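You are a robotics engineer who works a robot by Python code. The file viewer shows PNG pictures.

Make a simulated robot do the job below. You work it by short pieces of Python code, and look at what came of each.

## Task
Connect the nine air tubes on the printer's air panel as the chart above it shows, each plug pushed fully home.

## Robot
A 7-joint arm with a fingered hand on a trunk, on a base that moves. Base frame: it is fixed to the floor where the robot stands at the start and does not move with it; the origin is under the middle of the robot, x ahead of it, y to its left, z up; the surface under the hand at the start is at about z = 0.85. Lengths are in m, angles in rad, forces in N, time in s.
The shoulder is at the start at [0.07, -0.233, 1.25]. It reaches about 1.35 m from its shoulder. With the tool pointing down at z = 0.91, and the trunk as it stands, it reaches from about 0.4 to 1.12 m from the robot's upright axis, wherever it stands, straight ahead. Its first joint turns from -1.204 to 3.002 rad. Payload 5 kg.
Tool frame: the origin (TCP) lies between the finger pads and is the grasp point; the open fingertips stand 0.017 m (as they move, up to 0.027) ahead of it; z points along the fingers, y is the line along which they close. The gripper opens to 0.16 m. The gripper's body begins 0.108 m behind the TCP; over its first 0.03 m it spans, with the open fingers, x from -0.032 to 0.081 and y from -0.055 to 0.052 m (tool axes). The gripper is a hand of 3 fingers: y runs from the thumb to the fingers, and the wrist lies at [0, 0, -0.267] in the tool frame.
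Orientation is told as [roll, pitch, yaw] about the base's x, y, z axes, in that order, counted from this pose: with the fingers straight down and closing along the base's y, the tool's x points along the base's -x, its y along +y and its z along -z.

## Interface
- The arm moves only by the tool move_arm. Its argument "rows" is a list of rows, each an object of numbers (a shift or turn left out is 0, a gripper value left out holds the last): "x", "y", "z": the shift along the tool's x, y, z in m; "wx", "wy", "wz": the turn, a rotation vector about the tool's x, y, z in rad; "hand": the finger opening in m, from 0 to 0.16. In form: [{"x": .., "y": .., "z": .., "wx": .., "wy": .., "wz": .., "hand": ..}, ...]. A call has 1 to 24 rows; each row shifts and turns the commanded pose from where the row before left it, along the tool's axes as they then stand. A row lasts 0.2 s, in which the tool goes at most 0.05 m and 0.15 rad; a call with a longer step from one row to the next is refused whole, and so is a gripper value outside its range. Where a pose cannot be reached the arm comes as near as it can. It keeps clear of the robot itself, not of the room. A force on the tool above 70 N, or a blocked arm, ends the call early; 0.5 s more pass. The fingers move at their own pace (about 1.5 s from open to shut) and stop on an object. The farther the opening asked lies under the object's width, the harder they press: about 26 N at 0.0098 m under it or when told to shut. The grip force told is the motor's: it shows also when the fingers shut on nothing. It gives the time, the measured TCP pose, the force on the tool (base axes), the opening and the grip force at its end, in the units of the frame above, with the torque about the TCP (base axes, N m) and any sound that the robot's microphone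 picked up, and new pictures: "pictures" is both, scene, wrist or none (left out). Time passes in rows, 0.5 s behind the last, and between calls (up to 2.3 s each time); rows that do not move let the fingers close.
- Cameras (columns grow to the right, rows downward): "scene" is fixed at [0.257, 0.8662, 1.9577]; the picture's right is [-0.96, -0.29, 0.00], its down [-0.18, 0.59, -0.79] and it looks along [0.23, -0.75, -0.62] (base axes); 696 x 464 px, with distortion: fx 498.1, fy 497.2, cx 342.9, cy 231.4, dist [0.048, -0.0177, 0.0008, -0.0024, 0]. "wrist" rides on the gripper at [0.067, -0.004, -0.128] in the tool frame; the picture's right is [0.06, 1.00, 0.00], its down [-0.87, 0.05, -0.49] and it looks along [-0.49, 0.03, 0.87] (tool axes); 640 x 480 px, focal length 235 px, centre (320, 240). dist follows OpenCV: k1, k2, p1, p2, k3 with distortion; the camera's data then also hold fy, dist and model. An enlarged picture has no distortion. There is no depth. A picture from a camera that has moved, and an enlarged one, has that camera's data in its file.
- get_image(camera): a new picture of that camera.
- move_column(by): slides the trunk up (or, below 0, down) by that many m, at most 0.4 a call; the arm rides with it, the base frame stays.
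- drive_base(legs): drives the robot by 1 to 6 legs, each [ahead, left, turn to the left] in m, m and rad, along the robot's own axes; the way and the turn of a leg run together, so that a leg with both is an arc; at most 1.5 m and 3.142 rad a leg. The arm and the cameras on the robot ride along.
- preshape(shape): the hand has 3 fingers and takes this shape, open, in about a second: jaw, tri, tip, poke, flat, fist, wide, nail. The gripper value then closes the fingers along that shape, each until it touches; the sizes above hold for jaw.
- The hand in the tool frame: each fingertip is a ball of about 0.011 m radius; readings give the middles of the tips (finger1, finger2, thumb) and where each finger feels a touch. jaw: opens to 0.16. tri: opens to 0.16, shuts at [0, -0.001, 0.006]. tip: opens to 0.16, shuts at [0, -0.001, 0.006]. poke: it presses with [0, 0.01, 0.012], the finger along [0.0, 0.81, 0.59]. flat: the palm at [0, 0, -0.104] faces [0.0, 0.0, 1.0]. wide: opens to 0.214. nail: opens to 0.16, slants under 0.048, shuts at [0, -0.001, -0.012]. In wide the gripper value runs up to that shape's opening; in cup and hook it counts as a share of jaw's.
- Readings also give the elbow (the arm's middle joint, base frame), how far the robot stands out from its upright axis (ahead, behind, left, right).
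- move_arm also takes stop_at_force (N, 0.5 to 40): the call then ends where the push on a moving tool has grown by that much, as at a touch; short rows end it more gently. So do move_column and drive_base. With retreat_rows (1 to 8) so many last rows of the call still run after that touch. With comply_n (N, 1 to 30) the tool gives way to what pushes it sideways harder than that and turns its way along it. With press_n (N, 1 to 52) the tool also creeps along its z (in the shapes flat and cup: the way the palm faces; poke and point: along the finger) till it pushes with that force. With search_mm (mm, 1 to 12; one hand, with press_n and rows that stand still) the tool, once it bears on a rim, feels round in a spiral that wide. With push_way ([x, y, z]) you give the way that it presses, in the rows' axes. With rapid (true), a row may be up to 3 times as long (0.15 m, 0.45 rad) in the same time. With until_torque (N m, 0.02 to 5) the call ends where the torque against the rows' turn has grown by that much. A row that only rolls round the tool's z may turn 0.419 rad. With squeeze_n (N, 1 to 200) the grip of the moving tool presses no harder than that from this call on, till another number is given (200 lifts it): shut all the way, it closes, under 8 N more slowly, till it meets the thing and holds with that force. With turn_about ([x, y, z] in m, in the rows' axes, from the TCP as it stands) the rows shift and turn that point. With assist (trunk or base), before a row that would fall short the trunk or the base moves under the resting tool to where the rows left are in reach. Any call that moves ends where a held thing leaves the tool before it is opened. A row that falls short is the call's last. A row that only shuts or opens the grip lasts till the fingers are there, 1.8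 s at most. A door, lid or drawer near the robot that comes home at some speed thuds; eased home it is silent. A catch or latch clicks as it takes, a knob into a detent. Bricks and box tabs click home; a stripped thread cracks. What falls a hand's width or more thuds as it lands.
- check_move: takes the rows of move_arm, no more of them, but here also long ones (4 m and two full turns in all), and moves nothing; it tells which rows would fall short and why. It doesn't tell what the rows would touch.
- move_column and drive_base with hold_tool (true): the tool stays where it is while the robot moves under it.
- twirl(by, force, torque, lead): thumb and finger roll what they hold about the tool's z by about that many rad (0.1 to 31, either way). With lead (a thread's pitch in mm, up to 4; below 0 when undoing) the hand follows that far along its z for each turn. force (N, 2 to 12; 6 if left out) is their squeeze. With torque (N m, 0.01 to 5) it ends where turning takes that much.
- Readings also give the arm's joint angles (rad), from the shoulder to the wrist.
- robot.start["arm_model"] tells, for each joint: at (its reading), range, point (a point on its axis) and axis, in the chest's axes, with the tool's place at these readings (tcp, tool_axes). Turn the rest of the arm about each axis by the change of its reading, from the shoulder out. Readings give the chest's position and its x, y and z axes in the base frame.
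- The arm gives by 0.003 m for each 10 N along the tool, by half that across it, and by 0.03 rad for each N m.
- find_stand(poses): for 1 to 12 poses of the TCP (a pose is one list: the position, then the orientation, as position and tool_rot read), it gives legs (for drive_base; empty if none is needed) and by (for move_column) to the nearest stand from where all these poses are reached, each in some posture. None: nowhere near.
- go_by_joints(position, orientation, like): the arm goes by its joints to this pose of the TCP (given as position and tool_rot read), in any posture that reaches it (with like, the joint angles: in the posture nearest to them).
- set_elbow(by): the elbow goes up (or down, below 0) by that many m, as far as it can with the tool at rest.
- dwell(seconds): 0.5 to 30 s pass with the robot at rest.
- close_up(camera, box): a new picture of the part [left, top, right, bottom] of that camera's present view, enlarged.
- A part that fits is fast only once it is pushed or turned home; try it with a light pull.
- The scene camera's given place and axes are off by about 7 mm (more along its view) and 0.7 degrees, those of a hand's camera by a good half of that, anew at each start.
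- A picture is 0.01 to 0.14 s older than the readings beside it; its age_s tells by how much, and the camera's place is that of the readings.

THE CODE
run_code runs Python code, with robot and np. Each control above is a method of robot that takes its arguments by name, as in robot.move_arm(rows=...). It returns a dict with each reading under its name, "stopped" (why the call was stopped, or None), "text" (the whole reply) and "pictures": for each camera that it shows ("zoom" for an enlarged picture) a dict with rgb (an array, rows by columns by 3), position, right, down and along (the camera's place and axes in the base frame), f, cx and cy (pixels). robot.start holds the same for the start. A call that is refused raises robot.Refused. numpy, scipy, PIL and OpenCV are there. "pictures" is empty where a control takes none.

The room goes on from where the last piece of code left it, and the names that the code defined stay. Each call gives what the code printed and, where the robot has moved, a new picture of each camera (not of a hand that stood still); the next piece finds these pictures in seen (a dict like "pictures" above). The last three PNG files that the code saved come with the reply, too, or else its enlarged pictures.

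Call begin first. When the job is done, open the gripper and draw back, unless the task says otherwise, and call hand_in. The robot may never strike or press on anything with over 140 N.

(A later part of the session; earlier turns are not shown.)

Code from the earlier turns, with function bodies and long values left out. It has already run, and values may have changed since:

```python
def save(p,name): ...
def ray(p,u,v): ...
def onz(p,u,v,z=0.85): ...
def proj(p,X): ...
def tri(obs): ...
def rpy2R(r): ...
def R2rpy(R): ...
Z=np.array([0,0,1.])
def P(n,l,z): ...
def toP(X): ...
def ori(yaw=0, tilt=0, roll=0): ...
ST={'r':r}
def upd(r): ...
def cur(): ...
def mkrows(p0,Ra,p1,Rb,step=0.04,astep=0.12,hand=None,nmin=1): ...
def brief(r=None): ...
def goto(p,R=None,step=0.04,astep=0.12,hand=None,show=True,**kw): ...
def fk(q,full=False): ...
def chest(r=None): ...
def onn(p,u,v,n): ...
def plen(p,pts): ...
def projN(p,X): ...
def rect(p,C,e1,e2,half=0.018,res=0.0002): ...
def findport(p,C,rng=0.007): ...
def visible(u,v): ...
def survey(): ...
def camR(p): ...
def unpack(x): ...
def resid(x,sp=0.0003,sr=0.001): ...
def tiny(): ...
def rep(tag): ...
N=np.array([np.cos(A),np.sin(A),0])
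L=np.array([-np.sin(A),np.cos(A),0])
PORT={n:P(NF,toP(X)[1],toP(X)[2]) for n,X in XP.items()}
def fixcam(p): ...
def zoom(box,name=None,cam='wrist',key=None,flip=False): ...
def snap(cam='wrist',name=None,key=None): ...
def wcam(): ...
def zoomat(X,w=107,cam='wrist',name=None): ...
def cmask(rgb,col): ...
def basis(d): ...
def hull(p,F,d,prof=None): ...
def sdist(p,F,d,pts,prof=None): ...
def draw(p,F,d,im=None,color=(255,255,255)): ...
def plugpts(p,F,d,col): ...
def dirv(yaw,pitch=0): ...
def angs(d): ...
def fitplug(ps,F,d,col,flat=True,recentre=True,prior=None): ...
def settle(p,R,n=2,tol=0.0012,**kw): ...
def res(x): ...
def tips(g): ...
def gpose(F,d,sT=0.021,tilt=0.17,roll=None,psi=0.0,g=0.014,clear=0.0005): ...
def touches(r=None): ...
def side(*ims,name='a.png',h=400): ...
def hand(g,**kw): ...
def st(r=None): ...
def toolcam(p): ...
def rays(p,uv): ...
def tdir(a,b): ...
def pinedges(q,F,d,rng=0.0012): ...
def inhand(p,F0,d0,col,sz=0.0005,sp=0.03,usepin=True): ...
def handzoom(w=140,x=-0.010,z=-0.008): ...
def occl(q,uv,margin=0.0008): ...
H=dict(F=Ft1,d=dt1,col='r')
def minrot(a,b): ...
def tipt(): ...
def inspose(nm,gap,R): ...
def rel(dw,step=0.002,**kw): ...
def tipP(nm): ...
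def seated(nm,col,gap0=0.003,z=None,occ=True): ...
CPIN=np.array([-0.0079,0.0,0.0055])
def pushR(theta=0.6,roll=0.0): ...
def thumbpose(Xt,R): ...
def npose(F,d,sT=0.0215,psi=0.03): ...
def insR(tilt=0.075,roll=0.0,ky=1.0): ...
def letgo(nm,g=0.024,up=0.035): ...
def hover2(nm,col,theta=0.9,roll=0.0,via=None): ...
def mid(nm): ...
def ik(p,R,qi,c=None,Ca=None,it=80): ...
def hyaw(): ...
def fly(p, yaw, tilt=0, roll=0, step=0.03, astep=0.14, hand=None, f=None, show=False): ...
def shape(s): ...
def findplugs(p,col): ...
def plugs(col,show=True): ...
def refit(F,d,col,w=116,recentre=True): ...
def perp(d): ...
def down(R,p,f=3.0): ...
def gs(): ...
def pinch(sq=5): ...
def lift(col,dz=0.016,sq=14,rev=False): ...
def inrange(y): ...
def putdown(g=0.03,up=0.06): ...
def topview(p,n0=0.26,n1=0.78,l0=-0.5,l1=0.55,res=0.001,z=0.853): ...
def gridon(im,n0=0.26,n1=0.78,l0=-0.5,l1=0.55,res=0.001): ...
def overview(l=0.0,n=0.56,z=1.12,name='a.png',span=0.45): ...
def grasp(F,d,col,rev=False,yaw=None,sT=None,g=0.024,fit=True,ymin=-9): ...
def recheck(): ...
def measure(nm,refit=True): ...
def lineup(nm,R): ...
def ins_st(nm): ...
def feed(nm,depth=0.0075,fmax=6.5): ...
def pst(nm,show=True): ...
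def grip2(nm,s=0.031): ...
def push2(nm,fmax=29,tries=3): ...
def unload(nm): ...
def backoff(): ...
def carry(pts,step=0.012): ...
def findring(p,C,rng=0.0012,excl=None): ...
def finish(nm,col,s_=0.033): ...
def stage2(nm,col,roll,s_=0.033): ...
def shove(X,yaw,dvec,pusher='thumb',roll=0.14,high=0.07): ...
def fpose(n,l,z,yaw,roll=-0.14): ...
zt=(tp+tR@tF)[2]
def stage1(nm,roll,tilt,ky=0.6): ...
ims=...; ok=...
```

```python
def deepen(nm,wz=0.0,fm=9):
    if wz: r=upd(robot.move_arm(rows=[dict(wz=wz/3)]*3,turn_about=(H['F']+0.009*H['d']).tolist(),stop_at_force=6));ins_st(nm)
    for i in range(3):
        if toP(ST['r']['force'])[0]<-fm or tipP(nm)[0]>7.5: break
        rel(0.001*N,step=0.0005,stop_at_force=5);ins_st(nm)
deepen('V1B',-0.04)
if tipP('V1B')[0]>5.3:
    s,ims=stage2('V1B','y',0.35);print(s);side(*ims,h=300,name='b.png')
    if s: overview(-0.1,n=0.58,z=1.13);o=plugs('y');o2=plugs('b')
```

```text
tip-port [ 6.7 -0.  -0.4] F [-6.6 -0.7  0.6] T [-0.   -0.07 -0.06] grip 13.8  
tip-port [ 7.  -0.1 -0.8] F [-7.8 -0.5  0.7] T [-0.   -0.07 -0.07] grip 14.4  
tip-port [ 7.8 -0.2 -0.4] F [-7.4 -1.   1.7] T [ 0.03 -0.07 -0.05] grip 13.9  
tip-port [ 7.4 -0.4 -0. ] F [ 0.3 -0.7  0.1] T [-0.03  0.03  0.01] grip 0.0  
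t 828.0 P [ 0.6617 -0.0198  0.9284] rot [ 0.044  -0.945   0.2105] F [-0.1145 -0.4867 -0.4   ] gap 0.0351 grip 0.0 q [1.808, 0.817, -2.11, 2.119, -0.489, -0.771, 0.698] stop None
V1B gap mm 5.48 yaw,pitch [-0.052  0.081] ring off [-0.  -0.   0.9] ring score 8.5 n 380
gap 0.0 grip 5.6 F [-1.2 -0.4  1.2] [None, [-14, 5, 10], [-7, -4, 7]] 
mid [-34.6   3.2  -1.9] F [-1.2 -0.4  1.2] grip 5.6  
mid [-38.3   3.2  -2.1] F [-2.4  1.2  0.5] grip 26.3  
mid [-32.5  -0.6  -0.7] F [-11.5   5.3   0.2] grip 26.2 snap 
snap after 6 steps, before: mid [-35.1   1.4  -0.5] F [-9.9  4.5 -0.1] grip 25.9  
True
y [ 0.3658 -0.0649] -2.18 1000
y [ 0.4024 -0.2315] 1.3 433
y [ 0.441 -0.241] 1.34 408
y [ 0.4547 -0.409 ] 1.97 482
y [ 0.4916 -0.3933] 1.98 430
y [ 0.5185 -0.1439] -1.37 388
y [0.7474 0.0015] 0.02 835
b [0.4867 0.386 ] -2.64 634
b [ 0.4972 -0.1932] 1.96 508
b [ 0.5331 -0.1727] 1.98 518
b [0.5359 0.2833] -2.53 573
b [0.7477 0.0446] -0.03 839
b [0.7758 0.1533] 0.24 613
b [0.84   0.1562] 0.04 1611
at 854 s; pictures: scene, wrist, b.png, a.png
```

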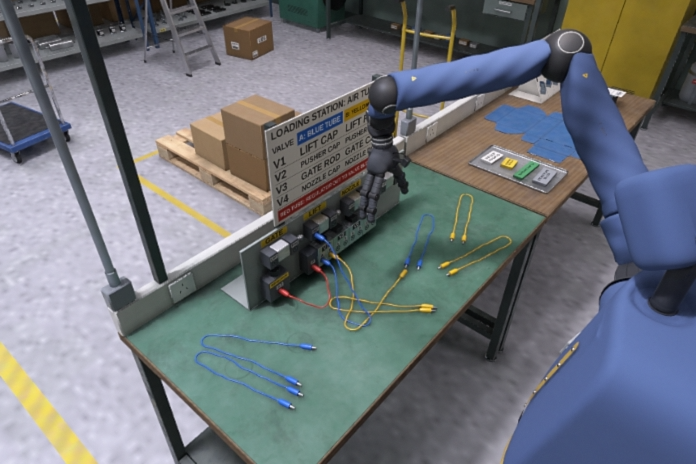

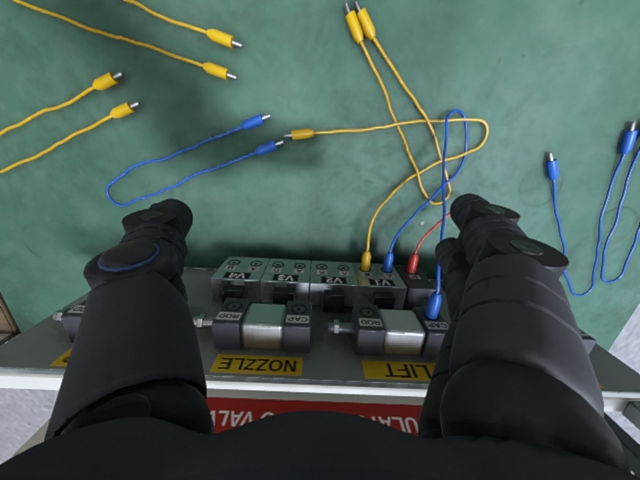

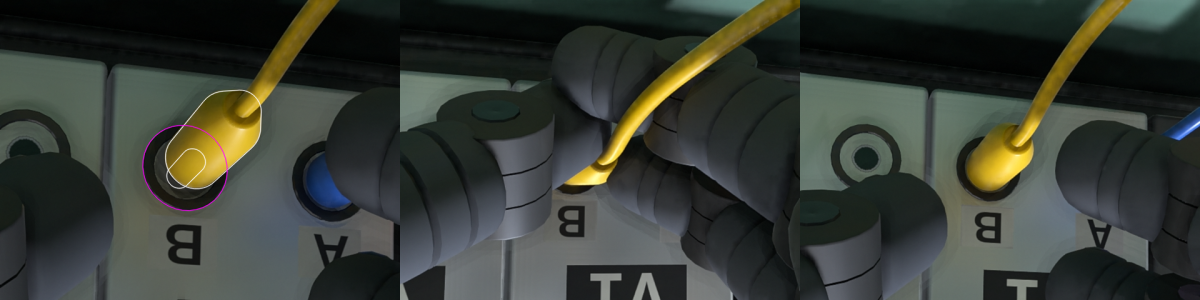

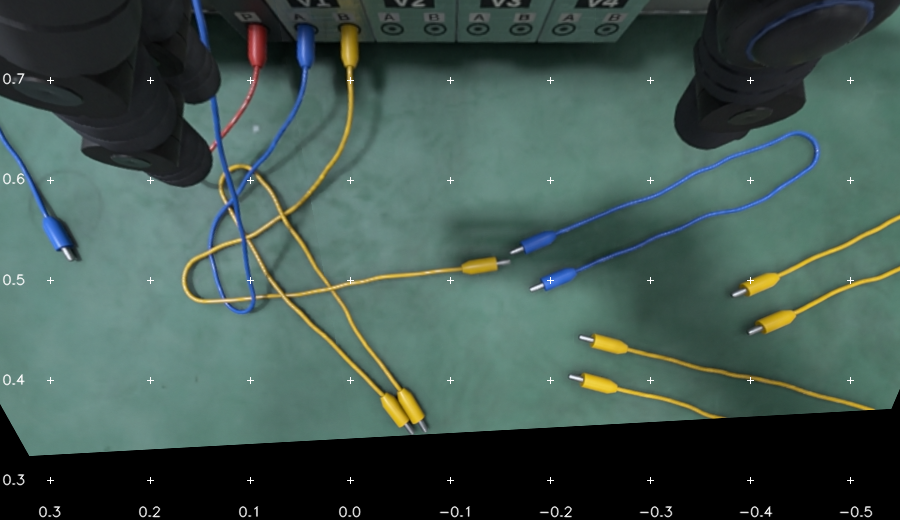

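```python
def spread(Fa,da,Fb,db,col,yaw,s=0.016,dist=0.034,hov=True):
    # push plug a away from its twin b
    if hov: fly((Fa+Fb)/2-0.016*da+0.10*Z,yaw,hand=0.16)
    F,d,e,im=refit(Fa,da,col);F2,d2,e2,im2=refit(Fb,db,col)
    if max(e,e2)>0.3: side(im,im2);return None
    X=((F-s*d)+(F2-s*d2))/2;u=perp(d)*np.sign(perp(d)@(F-F2));print('spacing',round((F-F2)@u,4))
    if not shove(X,yaw,dist*u): return None
    fly(F+dist*u-0.016*d+0.09*Z,yaw)
    F,d,e,im=refit(F+dist*u,d,col);return F,d
fly(P(0.53,-0.19,1.0),1.98)
o=spread(P(0.5331,-0.1727,0.8565),dirv(1.98),P(0.4972,-0.1932,0.8565),dirv(1.96),'b',1.98)
ok,ims=grasp(*o,'b');print(ok)
if ok and carry([(0.555,-0.12,0.89,1.4),(0.565,-0.07,0.90,0.6),(0.625,-0.054,0.905,0,0.06,0.35)]):
    ok,i2=stage1('V2A',0.5,0.07,ky=0.85);ims+=i2;print(ok)
side(*ims[-3:],h=340)
```

```text
fit [ 0.531  -0.1708] 1.976 err 0.09
fit [ 0.4944 -0.1908] 1.968 err 0.1
spacing 0.0415
tip z 0.8611
fit [ 0.5614 -0.1625] 1.782 err 0.06
fit [ 0.5624 -0.1618] 1.782 err 0.08
down z 0.8475 off [ 0.2 -2.1] F 4.2 [None, [-16, 18, -1], [0, -24, -1]]
gap 0.0067 grip 5.0 F [-1.5 -0.6  3.2] [[13, 8, -6], [-15, 8, -5], [0, -6, -10]] 
gap 0.0056 grip 10.5 F [ 0.4  0.3 -0.1] [[11, 5, -10], [-14, 4, -11], [-1, -8, -11]] 
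inhand [-22.8  -3.1  -9. ] [-0.99  -0.139 -0.01 ] 0.1
True
gap 0.0055 grip 9.5 F [ 0.3 -0.2 -0.4] [[11, 5, -10], [-14, 3, -10], [-1, -6, -10]] 
inhand [-24.1  -3.   -7.5] [-0.991 -0.131 -0.002] 0.15
score 11.9 img [10.  -0.5  0.6] abs [10.  -1.2  0. ] dir [ 0.996 -0.066  0.058] tip shift [ 0.3 -0.3 -0.4]
tip-port [-2.9 -0.6 -0.5] F [-0.7  0.1 -0.2] T [-0.03  0.05 -0.01] grip 9.4  
tip-port [ 0.9 -1.   0.7] F [-1.2  2.  -1. ] T [-0.01  0.01  0.03] grip 9.7  
tip-port [ 4.4 -0.6  1.6] F [-2.3  0.3 -0.3] T [0. 0. 0.] grip 14.3  
tip-port [ 8.  -1.7  1.7] F [-2.5  1.1 -1.1] T [0.01 0.01 0.04] grip 14.0  
tip-port [ 8.4 -1.5  1.5] F [-6.8 -1.1  0.3] T [-0.01 -0.06  0.01] grip 13.9  
True
at 906 s; pictures: scene, wrist, a.png
```

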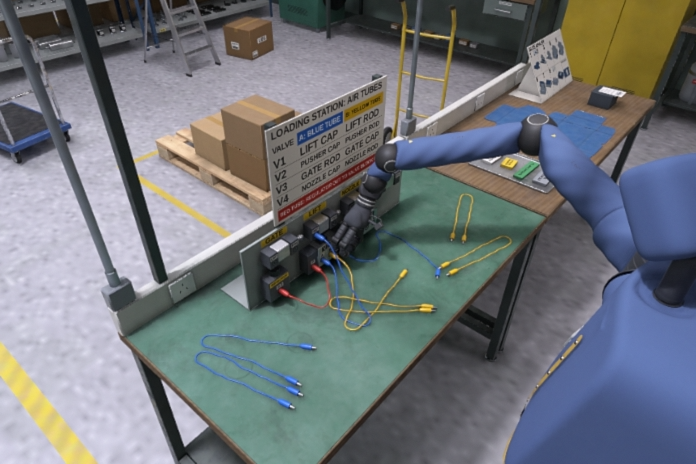

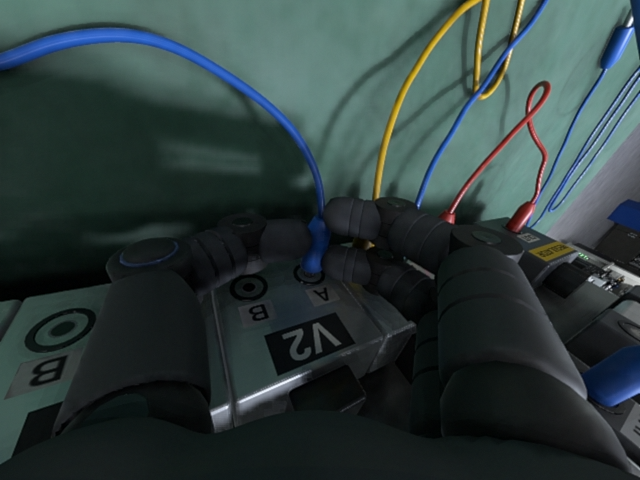

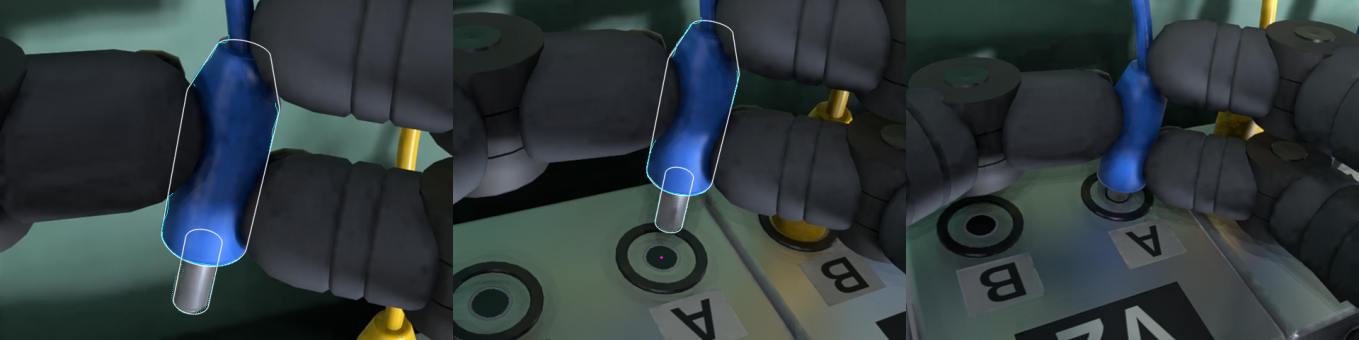

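```python
s,ims=stage2('V2A','b',0.35);print(s);side(*ims,h=280,name='b.png')
def loose(col):
    for F,d,a in plugs(col,show=False):
        if toP(F)[0]<0.72: print(col,np.round(toP(F)[:2],4),round(angs(d)[0],2),a)
if s: overview(-0.15,n=0.58,z=1.13);loose('y');loose('b')
```

```text
tip-port [ 8.  -1.8  1.1] F [0.1 0.1 0.8] T [-0.01 -0.   -0.03] grip 0.0  
t 922.4 P [ 0.66   -0.0573  0.9294] rot [ 0.055  -0.946   0.2005] F [ 0.1317 -0.0515 -0.6   ] gap 0.0353 grip 0.0 q [1.597, 0.948, -1.881, 2.11, -0.496, -0.763, 0.508] stop None
V2A gap mm 4.45 yaw,pitch [-0.034  0.049] ring off [-0.   0.6  0.5] ring score 8.3 n 376
gap 0.004 grip 3.0 F [-0.1 -0.5  0.7] [None, [-15, 3, 9], [-7, -7, 6]] 
mid [-33.1   1.7  -0.6] F [-0.1 -0.5  0.7] grip 3.0  
mid [-38.3   1.2  -0.8] F [0.5 0.6 0.7] grip 26.3  
mid [-30.8   0.5  -1. ] F [-15.1   2.7  -1.5] grip 26.2 snap 
snap after 8 steps, before: mid [-33.3  -0.5   0.4] F [-19.9   3.7  -1.8] grip 25.9  
True
y [ 0.3628 -0.0644] -2.33 925
y [ 0.4016 -0.2314] 1.3 434
y [ 0.4395 -0.2409] 1.34 440
y [ 0.4552 -0.4083] 1.92 497
y [ 0.4915 -0.392 ] 1.94 461
b [ 0.4256 -0.1951] 2.05 457
b [0.5365 0.2826] -2.43 564
at 949 s; pictures: scene, wrist, b.png, a.png
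```

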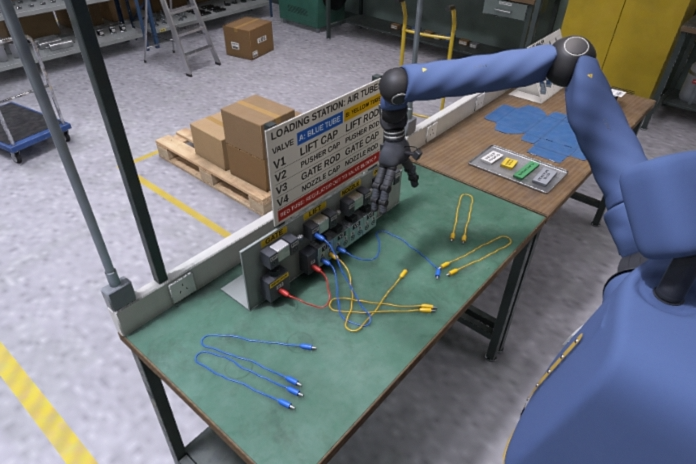

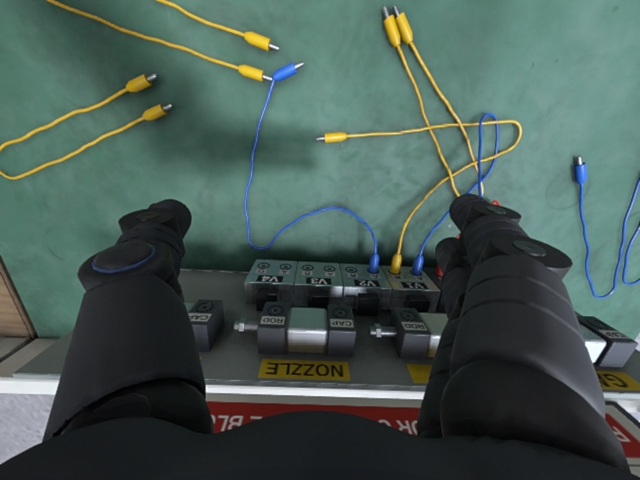

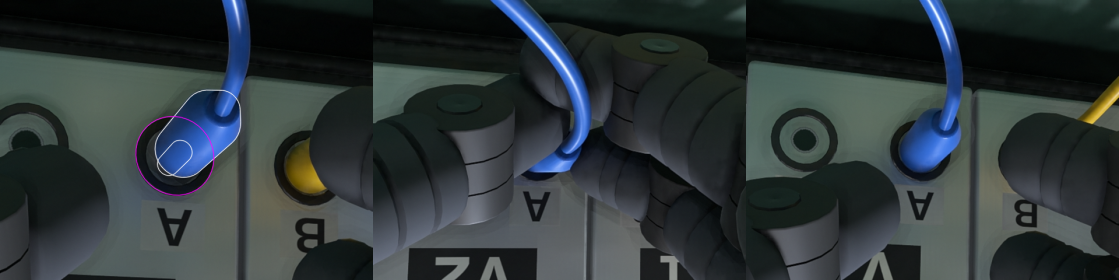

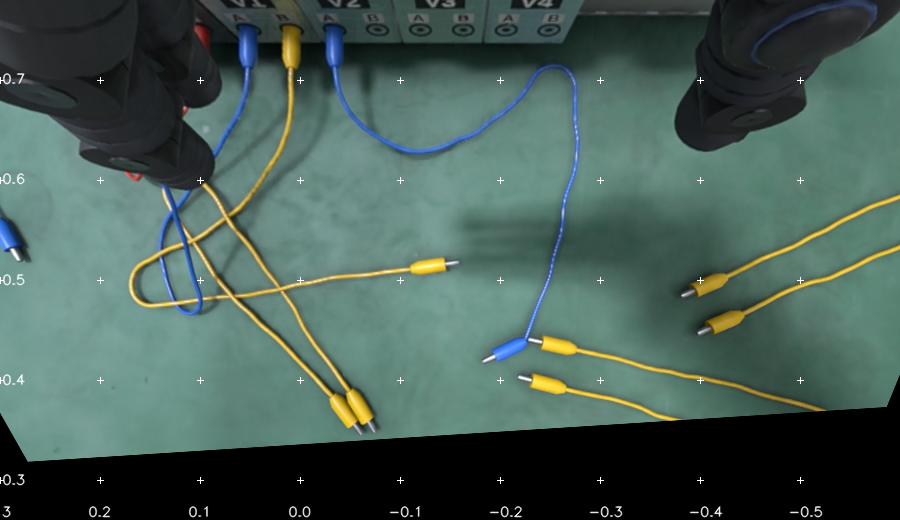

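```python
ok,ims=grasp(P(0.5185,-0.1439,0.8565),dirv(-1.4),'y',ymin=-1.55);print(ok)
if ok and carry([(0.52,-0.10,0.91,-1.0),(0.55,-0.05,0.97,-0.4),(0.61,-0.03,1.005,0)]):
    ok,i2=stage1('LR',0.0,0.01,ky=0.9);ims+=i2;print(ok)
side(*ims[-3:],h=300)
if ok and tipP('LR')[0]>6.3:
    s,ims=stage2('LR','y',0.15);print(s);side(*ims,h=280,name='b.png')
    if s: overview(-0.15,n=0.58,z=1.15,name='c.png');loose('y');loose('b')
```

```text
fit [ 0.5178 -0.1471] -1.416 err 0.06
down z 0.8497 off [0.2 0.9] F 4.4 [None, [-16, 18, -1], [0, -24, 0]]
gap 0.008 grip 5.1 F [0.  0.2 0.9] [[13, 5, -9], [-14, 4, -10], [-1, -8, -10]] 
gap 0.0059 grip 14.3 F [-0.   0.3 -0.2] [[14, 4, -10], [-13, 5, -10], [-1, -7, -10]] 
inhand [-20.7  -2.   -7.9] [-0.996 -0.09  -0.02 ] 0.1
True
gap 0.0057 grip 14.0 F [ 0.8 -0.1 -0.1] [[13, 4, -10], [-14, 4, -10], [-1, -8, -10]] 
inhand [-21.4  -2.1  -7.3] [-0.996 -0.085 -0.031] 0.12
score 9.5 img [10.3  0.  -1.2] abs [10.3  0.1 -1.3] dir [ 0.998 -0.013  0.054] tip shift [ 0.2  0.  -0.5]
score 8.6 img [10.2  0.1 -1.1] abs [10.2  0.1 -1.3] dir [ 0.998 -0.013  0.054] tip shift [ 0.1 -0.  -0.5]
score 9.1 img [ 8.  -0.1  0.2] abs [ 8.  -0.5 -0.5] dir [ 0.998 -0.016  0.056] tip shift [ 0.2 -0.1 -0.5]
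tip-port [-0.3 -0.6  0.4] F [-0.5  0.8 -0.8] T [ 0.05  0.01 -0.01] grip 14.0  
tip-port [ 1.3 -0.   0.2] F [-0.2  0.7 -0.4] T [-0.03  0.01  0.  ] grip 13.5  
tip-port [3.8 1.2 0.3] F [-1.2 -1.2 -0.7] T [ 0.01 -0.01  0.  ] grip 13.4  
tip-port [ 5.7 -0.1 -1.4] F [-4.3  1.2  0.1] T [-0.   -0.09  0.04] grip 14.3  
tip-port [ 8.3 -0.7 -0.8] F [-2.1  0.4  1. ] T [-0.02 -0.08  0.02] grip 13.8  
tip-port [ 8.9 -0.7 -1. ] F [-5.1  0.9  1.6] T [-0.   -0.12  0.03] grip 13.7  
True
tip-port [ 8.7 -0.4 -0.4] F [0.1 0.1 0. ] T [ 0.04  0.01 -0.02] grip 0.1  
t 1000.8 P [ 0.6615 -0.0347  1.0492] rot [-0.265  -0.882   0.4605] F [-0.0916 -0.0401  0.4   ] gap 0.0356 grip 0.0 q [2.115, 0.709, -2.178, 2.155, -0.826, -0.644, 0.939] stop None
LR gap mm 6.54 yaw,pitch [-0.034  0.054] ring off [ 0.  -0.6  0.4] ring score 5.0 n 339
gap 0.0 grip 2.8 F [-0.7 -0.6  1.2] [None, [-13, 6, 9], [-6, -5, 8]] 
mid [-34.9   1.2  -3.5] F [-0.7 -0.6  1.2] grip 2.8  
mid [-37.7   1.1   0.3] F [ 0.7  0.1 -0.2] grip 11.8  
mid [-31.3  -0.   -0.8] F [-9.7  4.9 -1.1] grip 26.3 snap 
snap after 6 steps, before: mid [-34.9   1.3  -0.7] F [-15.    3.3  -1. ] grip 26.1  
True
y [ 0.3563 -0.0588] -2.84 955
y [ 0.4019 -0.2304] 1.34 441
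y [ 0.4399 -0.2406] 1.35 409
y [ 0.4557 -0.4073] 1.94 485
y [ 0.4923 -0.3906] 1.95 450
b [ 0.4272 -0.195 ] 2.03 468
b [0.4862 0.3847] -2.7 448
b [0.535  0.2831] -2.5 587
at 1026 s; pictures: scene, wrist, a.png, b.png, c.png
```

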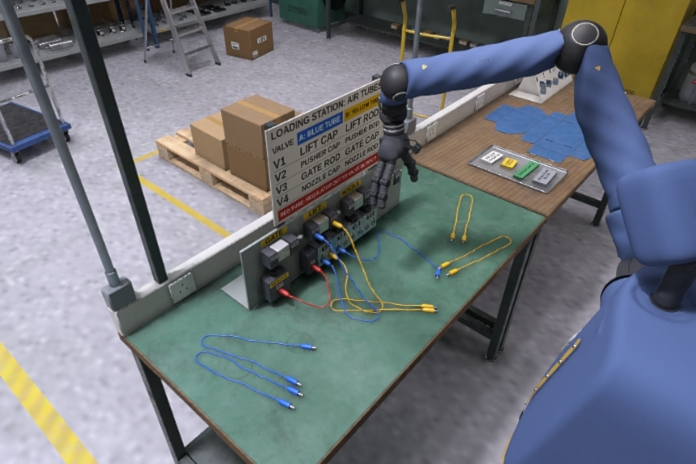

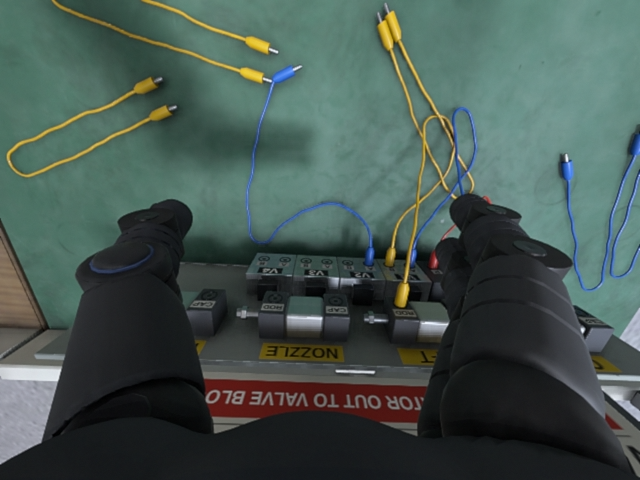

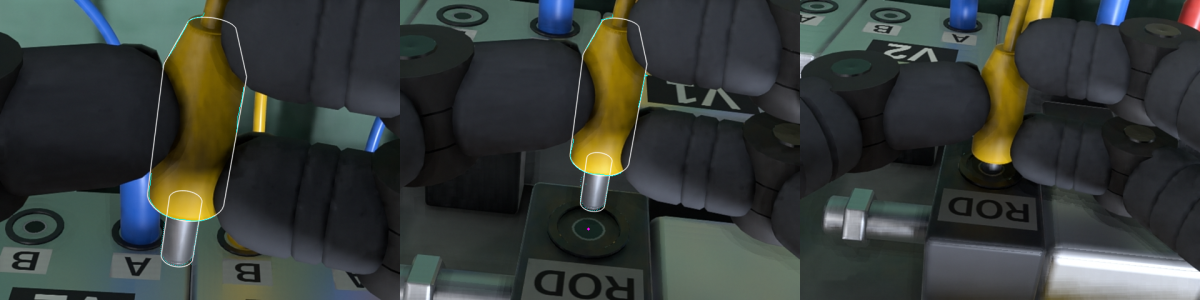

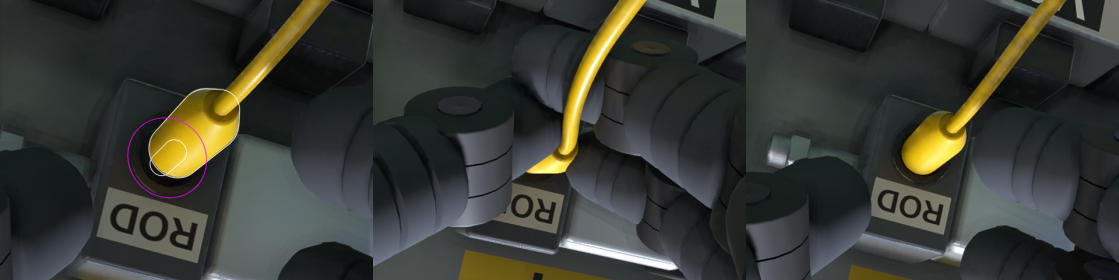

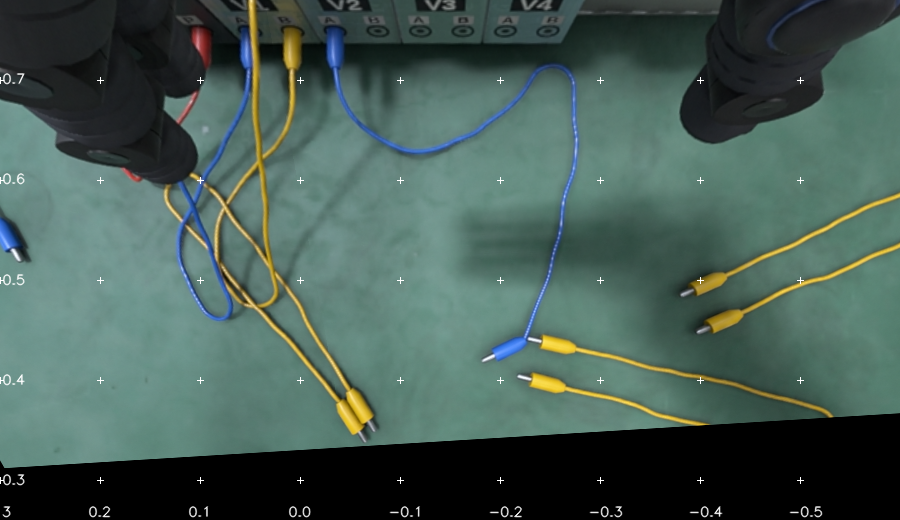

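```python
fly(P(0.49,-0.38,1.02),1.95)
o=spread(P(0.4923,-0.3906,0.8565),dirv(1.95),P(0.4557,-0.4073,0.8565),dirv(1.94),'y',1.95)
ok,ims=grasp(*o,'y');print(ok)
def lineup(nm,R,up=0.004):
    if up>0.01:
        r=goto(inspose(nm,0.022,R)+up*Z,R,step=0.008,astep=0.06,stop_at_force=3,show=False)
        if r['stopped']: brief();return None
    r=goto(inspose(nm,0.018,R)+0.003*Z,R,step=0.006,astep=0.06,stop_at_force=3,show=False)
    if r['stopped']: brief();return None
    r=goto(inspose(nm,0.010,R),R,step=0.003,stop_at_force=3,show=False)
    if r['stopped']: brief();return None
    for i in range(4):
        a,b,s,im=measure(nm)
        m=(a+b)/2 if s>6 else b
        if s>6: m=m+0.3*((a-b)@L)*L
        e=m-(m@N)*N;ne=np.linalg.norm(e);gain=0.8 if ne>0.002 else 0.55
        if ne<0.0011 or i==3: break
        rel(gain*e+(m@N-0.009)*N*0.7)
    H['m']=(m@N)*N+gain*e
    return im
def stage1(nm,roll,tilt,ky=0.85,up=0.004):
    ims=[recheck()]
    if abs(H['d'][1])>0.2 or abs(H['d'][2])>0.09: print('plug skewed in hand');return False,ims
    R=insR(tilt,roll,ky=ky);im=lineup(nm,R,up)
    if im is None: return False,ims
    ims.append(im);ok=feed(nm);ims.append(handzoom(w=200,x=-0.02));return ok,ims
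if ok and carry([(0.51,-0.28,0.89,1.6),(0.52,-0.15,0.905,1.0),(0.56,-0.10,0.92,0.3),(0.63,-0.092,0.93,0,0.06,0.35)]):
    ok,i2=stage1('V2B',0.5,0.07,up=0.02);ims+=i2;print(ok)
side(*ims[-3:],h=300)
```

```text
fit [ 0.4894 -0.3923] 1.975 err 0.08
fit [ 0.4525 -0.4081] 1.974 err 0.09
spacing 0.0402
tip z 0.8615
fit [ 0.5179 -0.3802] 1.817 err 0.08
fit [ 0.5185 -0.3809] 1.817 err 0.1
down z 0.849 off [ 1.8 -1.3] F 1.2 [[16, 20, -1], None, None]
gap 0.0083 grip 5.0 F [-0.1 -0.6  2.9] [[12, 7, -8], [-14, 9, -5], [-2, -8, -11]] 
gap 0.0056 grip 10.2 F [ 1.2 -0.7  0.1] [[11, 5, -9], [-14, 5, -10], [-1, -8, -11]] 
inhand [-22.6  -2.   -8.6] [-0.993 -0.116 -0.006] 0.1
True
gap 0.0053 grip 10.0 F [ 0.4 -0.   0.1] [[10, 5, -10], [-14, 5, -10], [0, -6, -11]] 
inhand [-23.5  -1.7  -7.5] [-0.994 -0.11  -0.009] 0.14
score 10.9 img [ 9.4  0.1 -0.1] abs [ 9.4 -0.1 -0.2] dir [ 0.996 -0.061  0.063] tip shift [ 0.1 -0.3 -0.1]
tip-port [-2.2 -1.8  1. ] F [ 0.5  0.1 -0.1] T [ 0.01 -0.04  0.02] grip 9.6  
tip-port [1.3 0.4 1.5] F [ 0.1 -0.1  0.7] T [0.02 0.02 0.02] grip 10.1  
tip-port [ 4.2 -0.9 -0. ] F [-2.   1.1  0. ] T [-0.01 -0.05  0.  ] grip 13.5  
tip-port [ 4.5 -0.3 -0.2] F [-2.8 -0.3  0.8] T [-0.04 -0.02 -0.01] grip 14.1  stopped in row 3: the force on the tool 
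tip-port [ 4.7 -0.1 -0.3] F [-3.  -0.4  0.5] T [ 0.02 -0.04  0.  ] grip 14.1  stopped in row 2: the force on the tool 
tip-port [ 5.  -0.6  0.1] F [-4.4  0.3 -0.2] T [ 0.   -0.01  0.  ] grip 13.8  
tip-port [ 5.9  0.  -0.7] F [-6.3  1.4  1.1] T [ 0.02 -0.08  0.03] grip 13.1  
True
at 1089 s; pictures: scene, wrist, a.png
```

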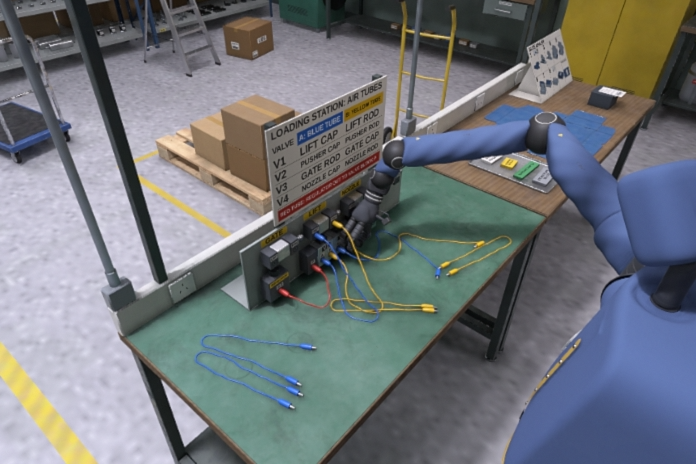

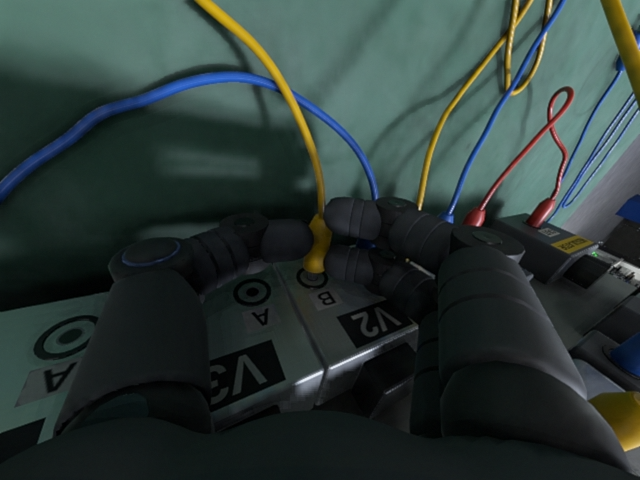

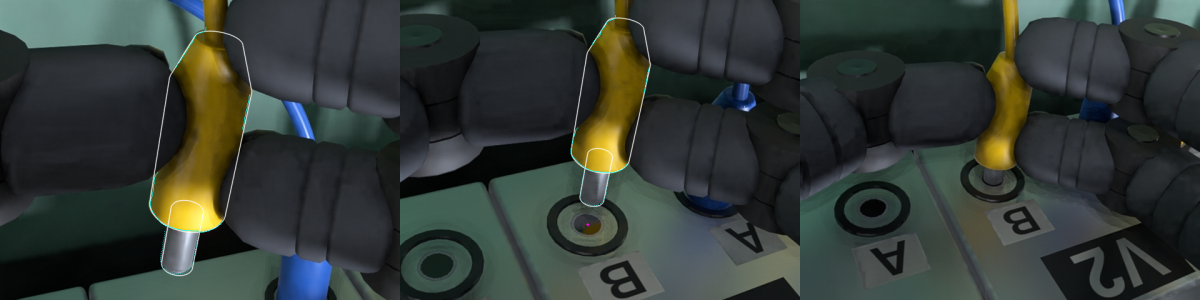

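```python
def hover2(nm,col,theta=0.9,roll=0.0,side_=-0.05):
    R2=pushR(theta,roll);H['R2']=R2
    tp,tR=cur();rel(-0.03*tR[:,2]-0.04*N,step=0.012,stop_at_force=4)
    Rm=pushR(0.6,roll);goto(PORT[nm]-0.12*N+0.10*Z+H.get('side',side_)*L,Rm,step=0.02,show=False)
    upd(robot.preshape(shape='jaw'));hand(0.034)
    tg=PORT[nm]-0.03*N-R2@CPIN-0.035*R2[:,2]+0.012*Z
    r=goto(tg,R2,step=0.012,stop_at_force=4,show=False)
    if r['stopped']: brief()
    g,Fs,ds,im=seated(nm,col,gap0=0.006);H.update(Fs=Fs,ds=ds,g=g);return im
deepen('V2B',-0.015)
if tipP('V2B')[0]>5.8:
    s,ims=stage2('V2B','y',0.35);print(s);side(*ims,h=280,name='b.png')
    if s: overview(-0.2,n=0.58,z=1.15,name='c.png');loose('y');loose('b')
```

```text
tip-port [ 6.   0.3 -0.5] F [-5.6  0.5 -0.2] T [ 0.02 -0.07  0.03] grip 14.5  
tip-port [ 6.3 -1.3  0.2] F [-5.8  1.8 -1.1] T [-0.02 -0.04  0.01] grip 14.3  
tip-port [ 6.9 -1.4  0.3] F [-8.8  1.3 -0.1] T [-0.02 -0.04  0.  ] grip 13.2  
tip-port [ 6.9 -1.4  0.1] F [-4.8  0.6  2. ] T [-0.05 -0.01  0.04] grip 13.8  stopped in row 2: the force on the tool 
tip-port [ 7.7 -1.7  2.2] F [-0.4 -0.4 -1. ] T [-0.01  0.02  0.  ] grip 0.0  
V2B gap mm 5.56 yaw,pitch [-0.025  0.062] ring off [-0.   0.4 -0.2] ring score 8.2 n 337
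gap 0.0001 grip 2.5 F [-1.   0.5 -0.5] [None, [-14, 3, 9], [-7, -6, 6]] 
mid [-38.1   2.   -1.1] F [-1.   0.5 -0.5] grip 2.5  
mid [-39.9   1.6  -2.8] F [1.1 1.5 0.4] grip 25.5  
mid [-32.2   0.6  -0.7] F [-8.2  3.3  1.2] grip 25.8 snap 
snap after 4 steps, before: mid [-37.6  -0.3   0.9] F [-11.2   2.9   0.2] grip 26.2  
True
y [ 0.3557 -0.0582] -2.87 980
y [ 0.4009 -0.2312] 1.33 461
y [ 0.3975 -0.4492] -1.88 534
y [ 0.4393 -0.2406] 1.37 415
b [ 0.4255 -0.1956] 2.05 469
b [0.5358 0.2833] -2.46 584
at 1132 s; pictures: scene, wrist, b.png, c.png
```

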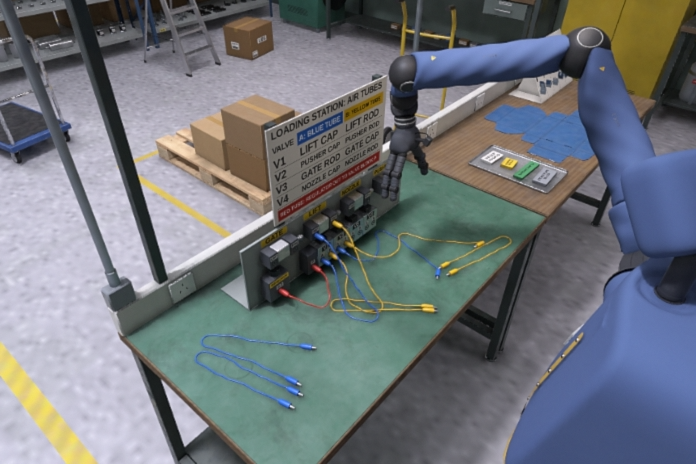

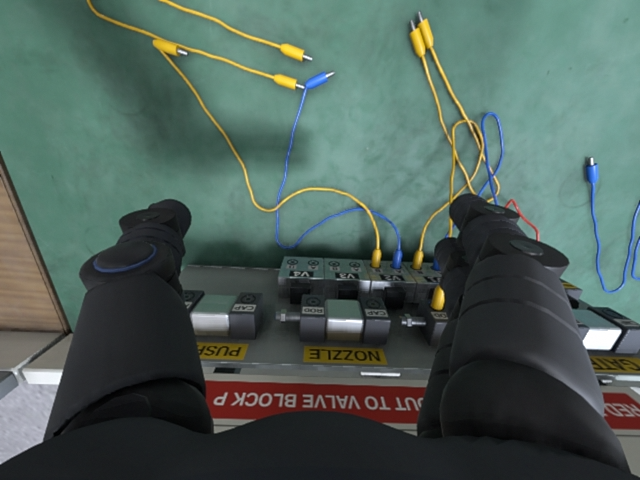

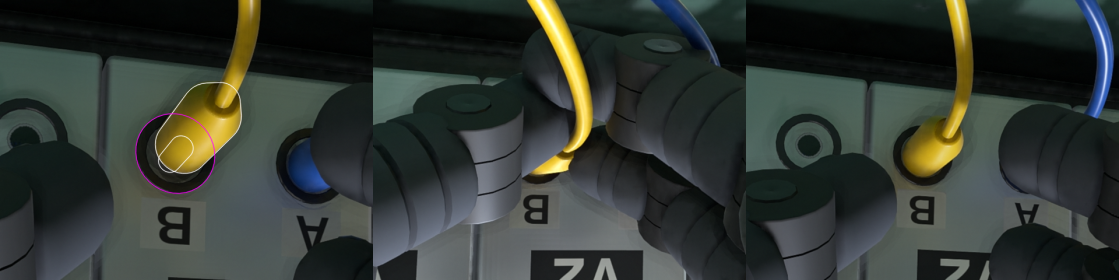

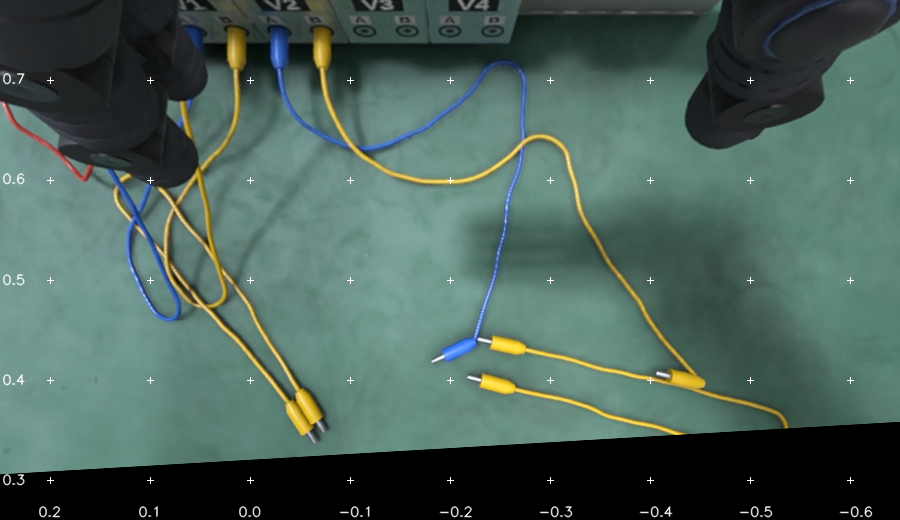

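```python
fly(P(0.45,0.05,1.12),0.3);fly(P(0.53,0.29,1.0),0.6)
F,d,e,im=refit(P(0.535,0.283,0.8565),dirv(-2.5),'b')
ok,ims=grasp(F,d,'b',rev=True);print(ok)
pi=np.pi
if ok and carry([(0.45,0.23,0.88,pi-2.3),(0.395,0.09,0.885,pi-1.65),(0.42,-0.04,0.885,pi-1.2),(0.505,-0.125,0.87,pi-0.9)]):
    putdown()
    fly(P(0.50,-0.13,0.96),0.0,hand=0.16);loose('b')
    overview(0.1,n=0.56,z=1.15)
```

```text
fit [0.5312 0.2822] -2.62 err 0.09
fit [0.5319 0.2818] -2.621 err 0.06
down z 0.8494 off [0.6 0.9] F 2.5 [[13, 18, 0], None, [-1, -24, -1]]
gap 0.0086 grip 5.2 F [-0.1 -0.4  1.9] [[15, 8, -6], [-13, 6, -10], [0, -7, -11]] 
gap 0.0065 grip 14.0 F [0.6 0.4 0.2] [[14, 5, -10], [-13, 5, -11], [1, -6, -11]] 
True
gap 0.0062 grip 13.9 F [-0.2  1.   0.6] [[16, 5, -10], [-13, 5, -11], [1, -7, -11]] 
put z 0.8487
b [ 0.4271 -0.1963] 2.03 498
b [ 0.5158 -0.1399] -1.13 487
at 1187 s; pictures: scene, wrist, a.png
```

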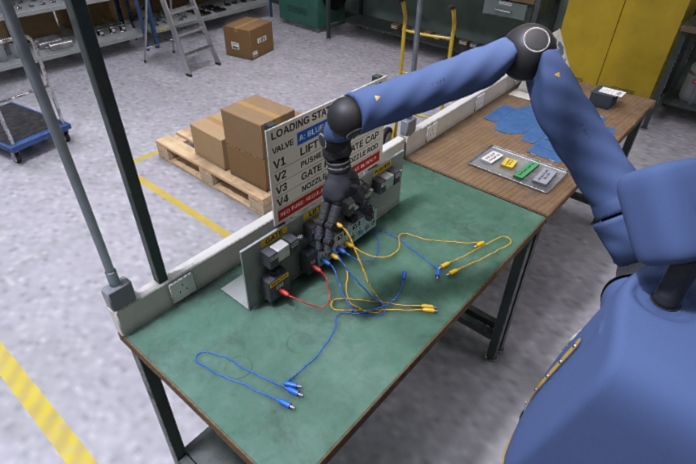

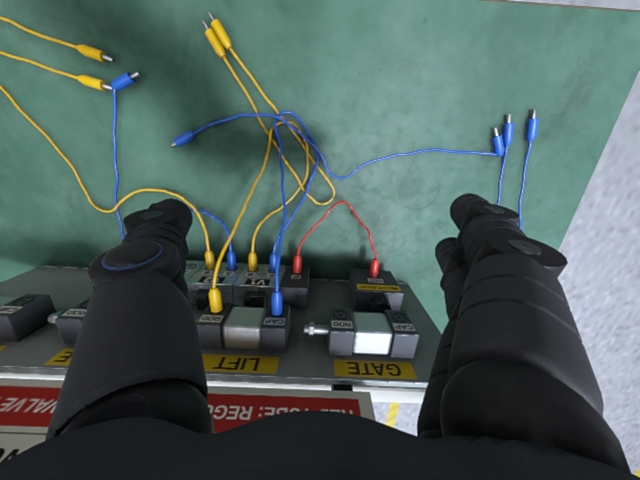

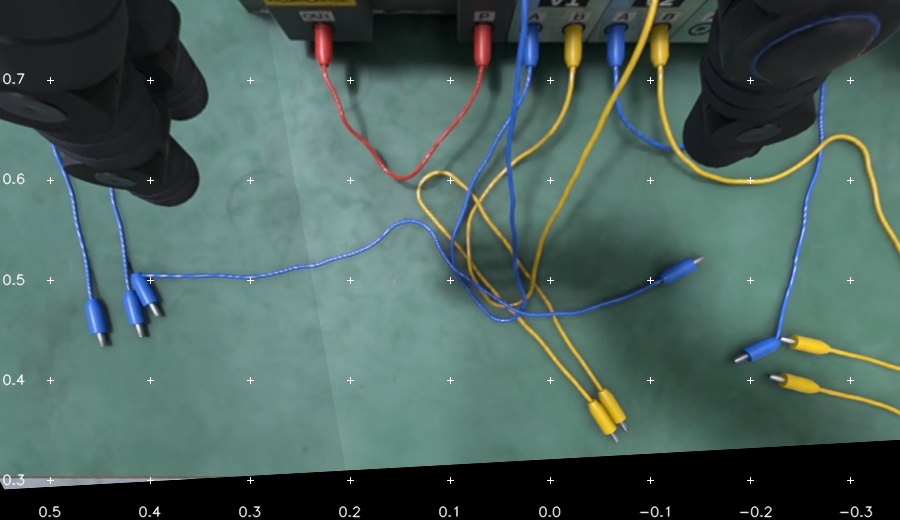

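```python
def full(nm,col,roll1,tilt,roll2,up=0.004,ky=0.85):
    ok,ims=stage1(nm,roll1,tilt,ky=ky,up=up)
    side(*ims[-3:],h=280)
    if len(ims)<3: return False
    if 4.0<tipP(nm)[0]<7.0: deepen(nm,wz=0)
    if tipP(nm)[0]<5.8: print('not deep enough');return False
    s,ims=stage2(nm,col,roll2);side(*ims,h=280,name='b.png');print(nm,'snap',s);return s
fly(P(0.50,-0.1,1.1),-0.5)
ok,ims=grasp(P(0.5158,-0.1399,0.8565),dirv(-1.13),'b');print(ok);side(*ims,h=280)
if ok and carry([(0.53,-0.135,0.90,-0.7),(0.57,-0.135,0.93,-0.25),(0.64,-0.13,0.93,0,0.06,0.35)]):
    if full('V3A','b',0.5,0.07,0.35,up=0.02): overview(0.1,n=0.56,z=1.15,name='c.png');loose('b');loose('y')
```

```text
fit [ 0.5178 -0.1414] -1.078 err 0.18
down z 0.8483 off [0.1 1.2] F 1.4 [[19, 20, -2], [-13, 19, -1], [0, -23, 0]]
gap 0.0075 grip 4.9 F [-1.   0.1  2.7] [[12, 5, -9], [-14, 6, -8], [-1, -9, -9]] 
gap 0.0049 grip 14.2 F [-0.2  0.7  0.2] [[12, 5, -9], [-14, 4, -10], [-1, -8, -8]] 
inhand [-20.7  -2.8  -8.6] [-0.99  -0.141 -0.013] 0.12
True
gap 0.0046 grip 14.2 F [0.  0.9 0. ] [[13, 5, -9], [-14, 4, -9], [-1, -7, -9]] 
inhand [-21.8  -2.7  -7.3] [-0.991 -0.132 -0.005] 0.14
score 13.6 img [10.8  1.5 -0.9] abs [10.8  0.6 -1.3] dir [ 0.997 -0.052  0.057] tip shift [ 0.1 -0.1  0. ]
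score 12.2 img [9.5 0.1 0.3] abs [9.5 0.2 0.1] dir [ 0.997 -0.053  0.056] tip shift [ 0.1 -0.1  0. ]
tip-port [-1.   0.3 -0.3] F [-0.9 -0.2  0.7] T [-0.    0.01 -0.05] grip 14.1  
tip-port [ 2.  -1.2  1.4] F [-0.7  0.9  0.4] T [-0.03  0.01  0.  ] grip 14.4  
tip-port [ 2.3 -0.6  0.2] F [-0.7  0.9  0.4] T [-0.01  0.01  0.01] grip 14.7  
tip-port [5.1 0.8 0.4] F [ 0.  -1.3  0.6] T [-0.01  0.01 -0.03] grip 13.9  stopped in row 3: the force on the tool 
tip-port [ 5.4  0.9 -0. ] F [-3.2 -0.6  0.9] T [-0.01 -0.06 -0.01] grip 14.3  
tip-port [ 5.8 -0.5 -0.7] F [-5.6  1.   2.1] T [-0.01 -0.13 -0.01] grip 14.0  
tip-port [ 7.2 -0.3 -1.4] F [-8.4 -1.6  2.1] T [-0.01 -0.12 -0.05] grip 14.3  
tip-port [ 7.2 -0.6 -1. ] F [-0.6  0.6  0.7] T [-0.03 -0.01  0.01] grip 0.0  
V3A gap mm 5.32 yaw,pitch [-0.063  0.079] ring off [0.  0.4 0.4] ring score 8.2 n 392
gap 0.0014 grip 2.9 F [-2.1  0.3 -0.1] [None, [-16, 2, 8], [-8, -9, 6]] 
mid [-32.7   1.3  -0.9] F [-2.1  0.3 -0.1] grip 2.9  
mid [-35.8   2.   -2.9] F [-1.7  2.1  0.3] grip 26.1  
mid [-30.5  -0.6  -0.1] F [-12.2   3.4  -0.1] grip 25.5 snap 
snap after 6 steps, before: mid [-33.    0.2  -0.2] F [-13.4   2.5  -1.7] grip 25.4  
V3A snap True
b [0.4072 0.2876] 2.54 514
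b [ 0.4258 -0.1957] 2.02 510
b [0.4528 0.4438] -2.67 513
b [0.461  0.4076] -2.73 502
y [ 0.3555 -0.0613] -2.74 1026
y [ 0.4019 -0.2312] 1.29 410
y [ 0.4389 -0.2421] 1.35 411
y [ 0.7183 -0.0932] 2.82 1554
at 1268 s; pictures: scene, wrist, a.png, b.png, c.png
```

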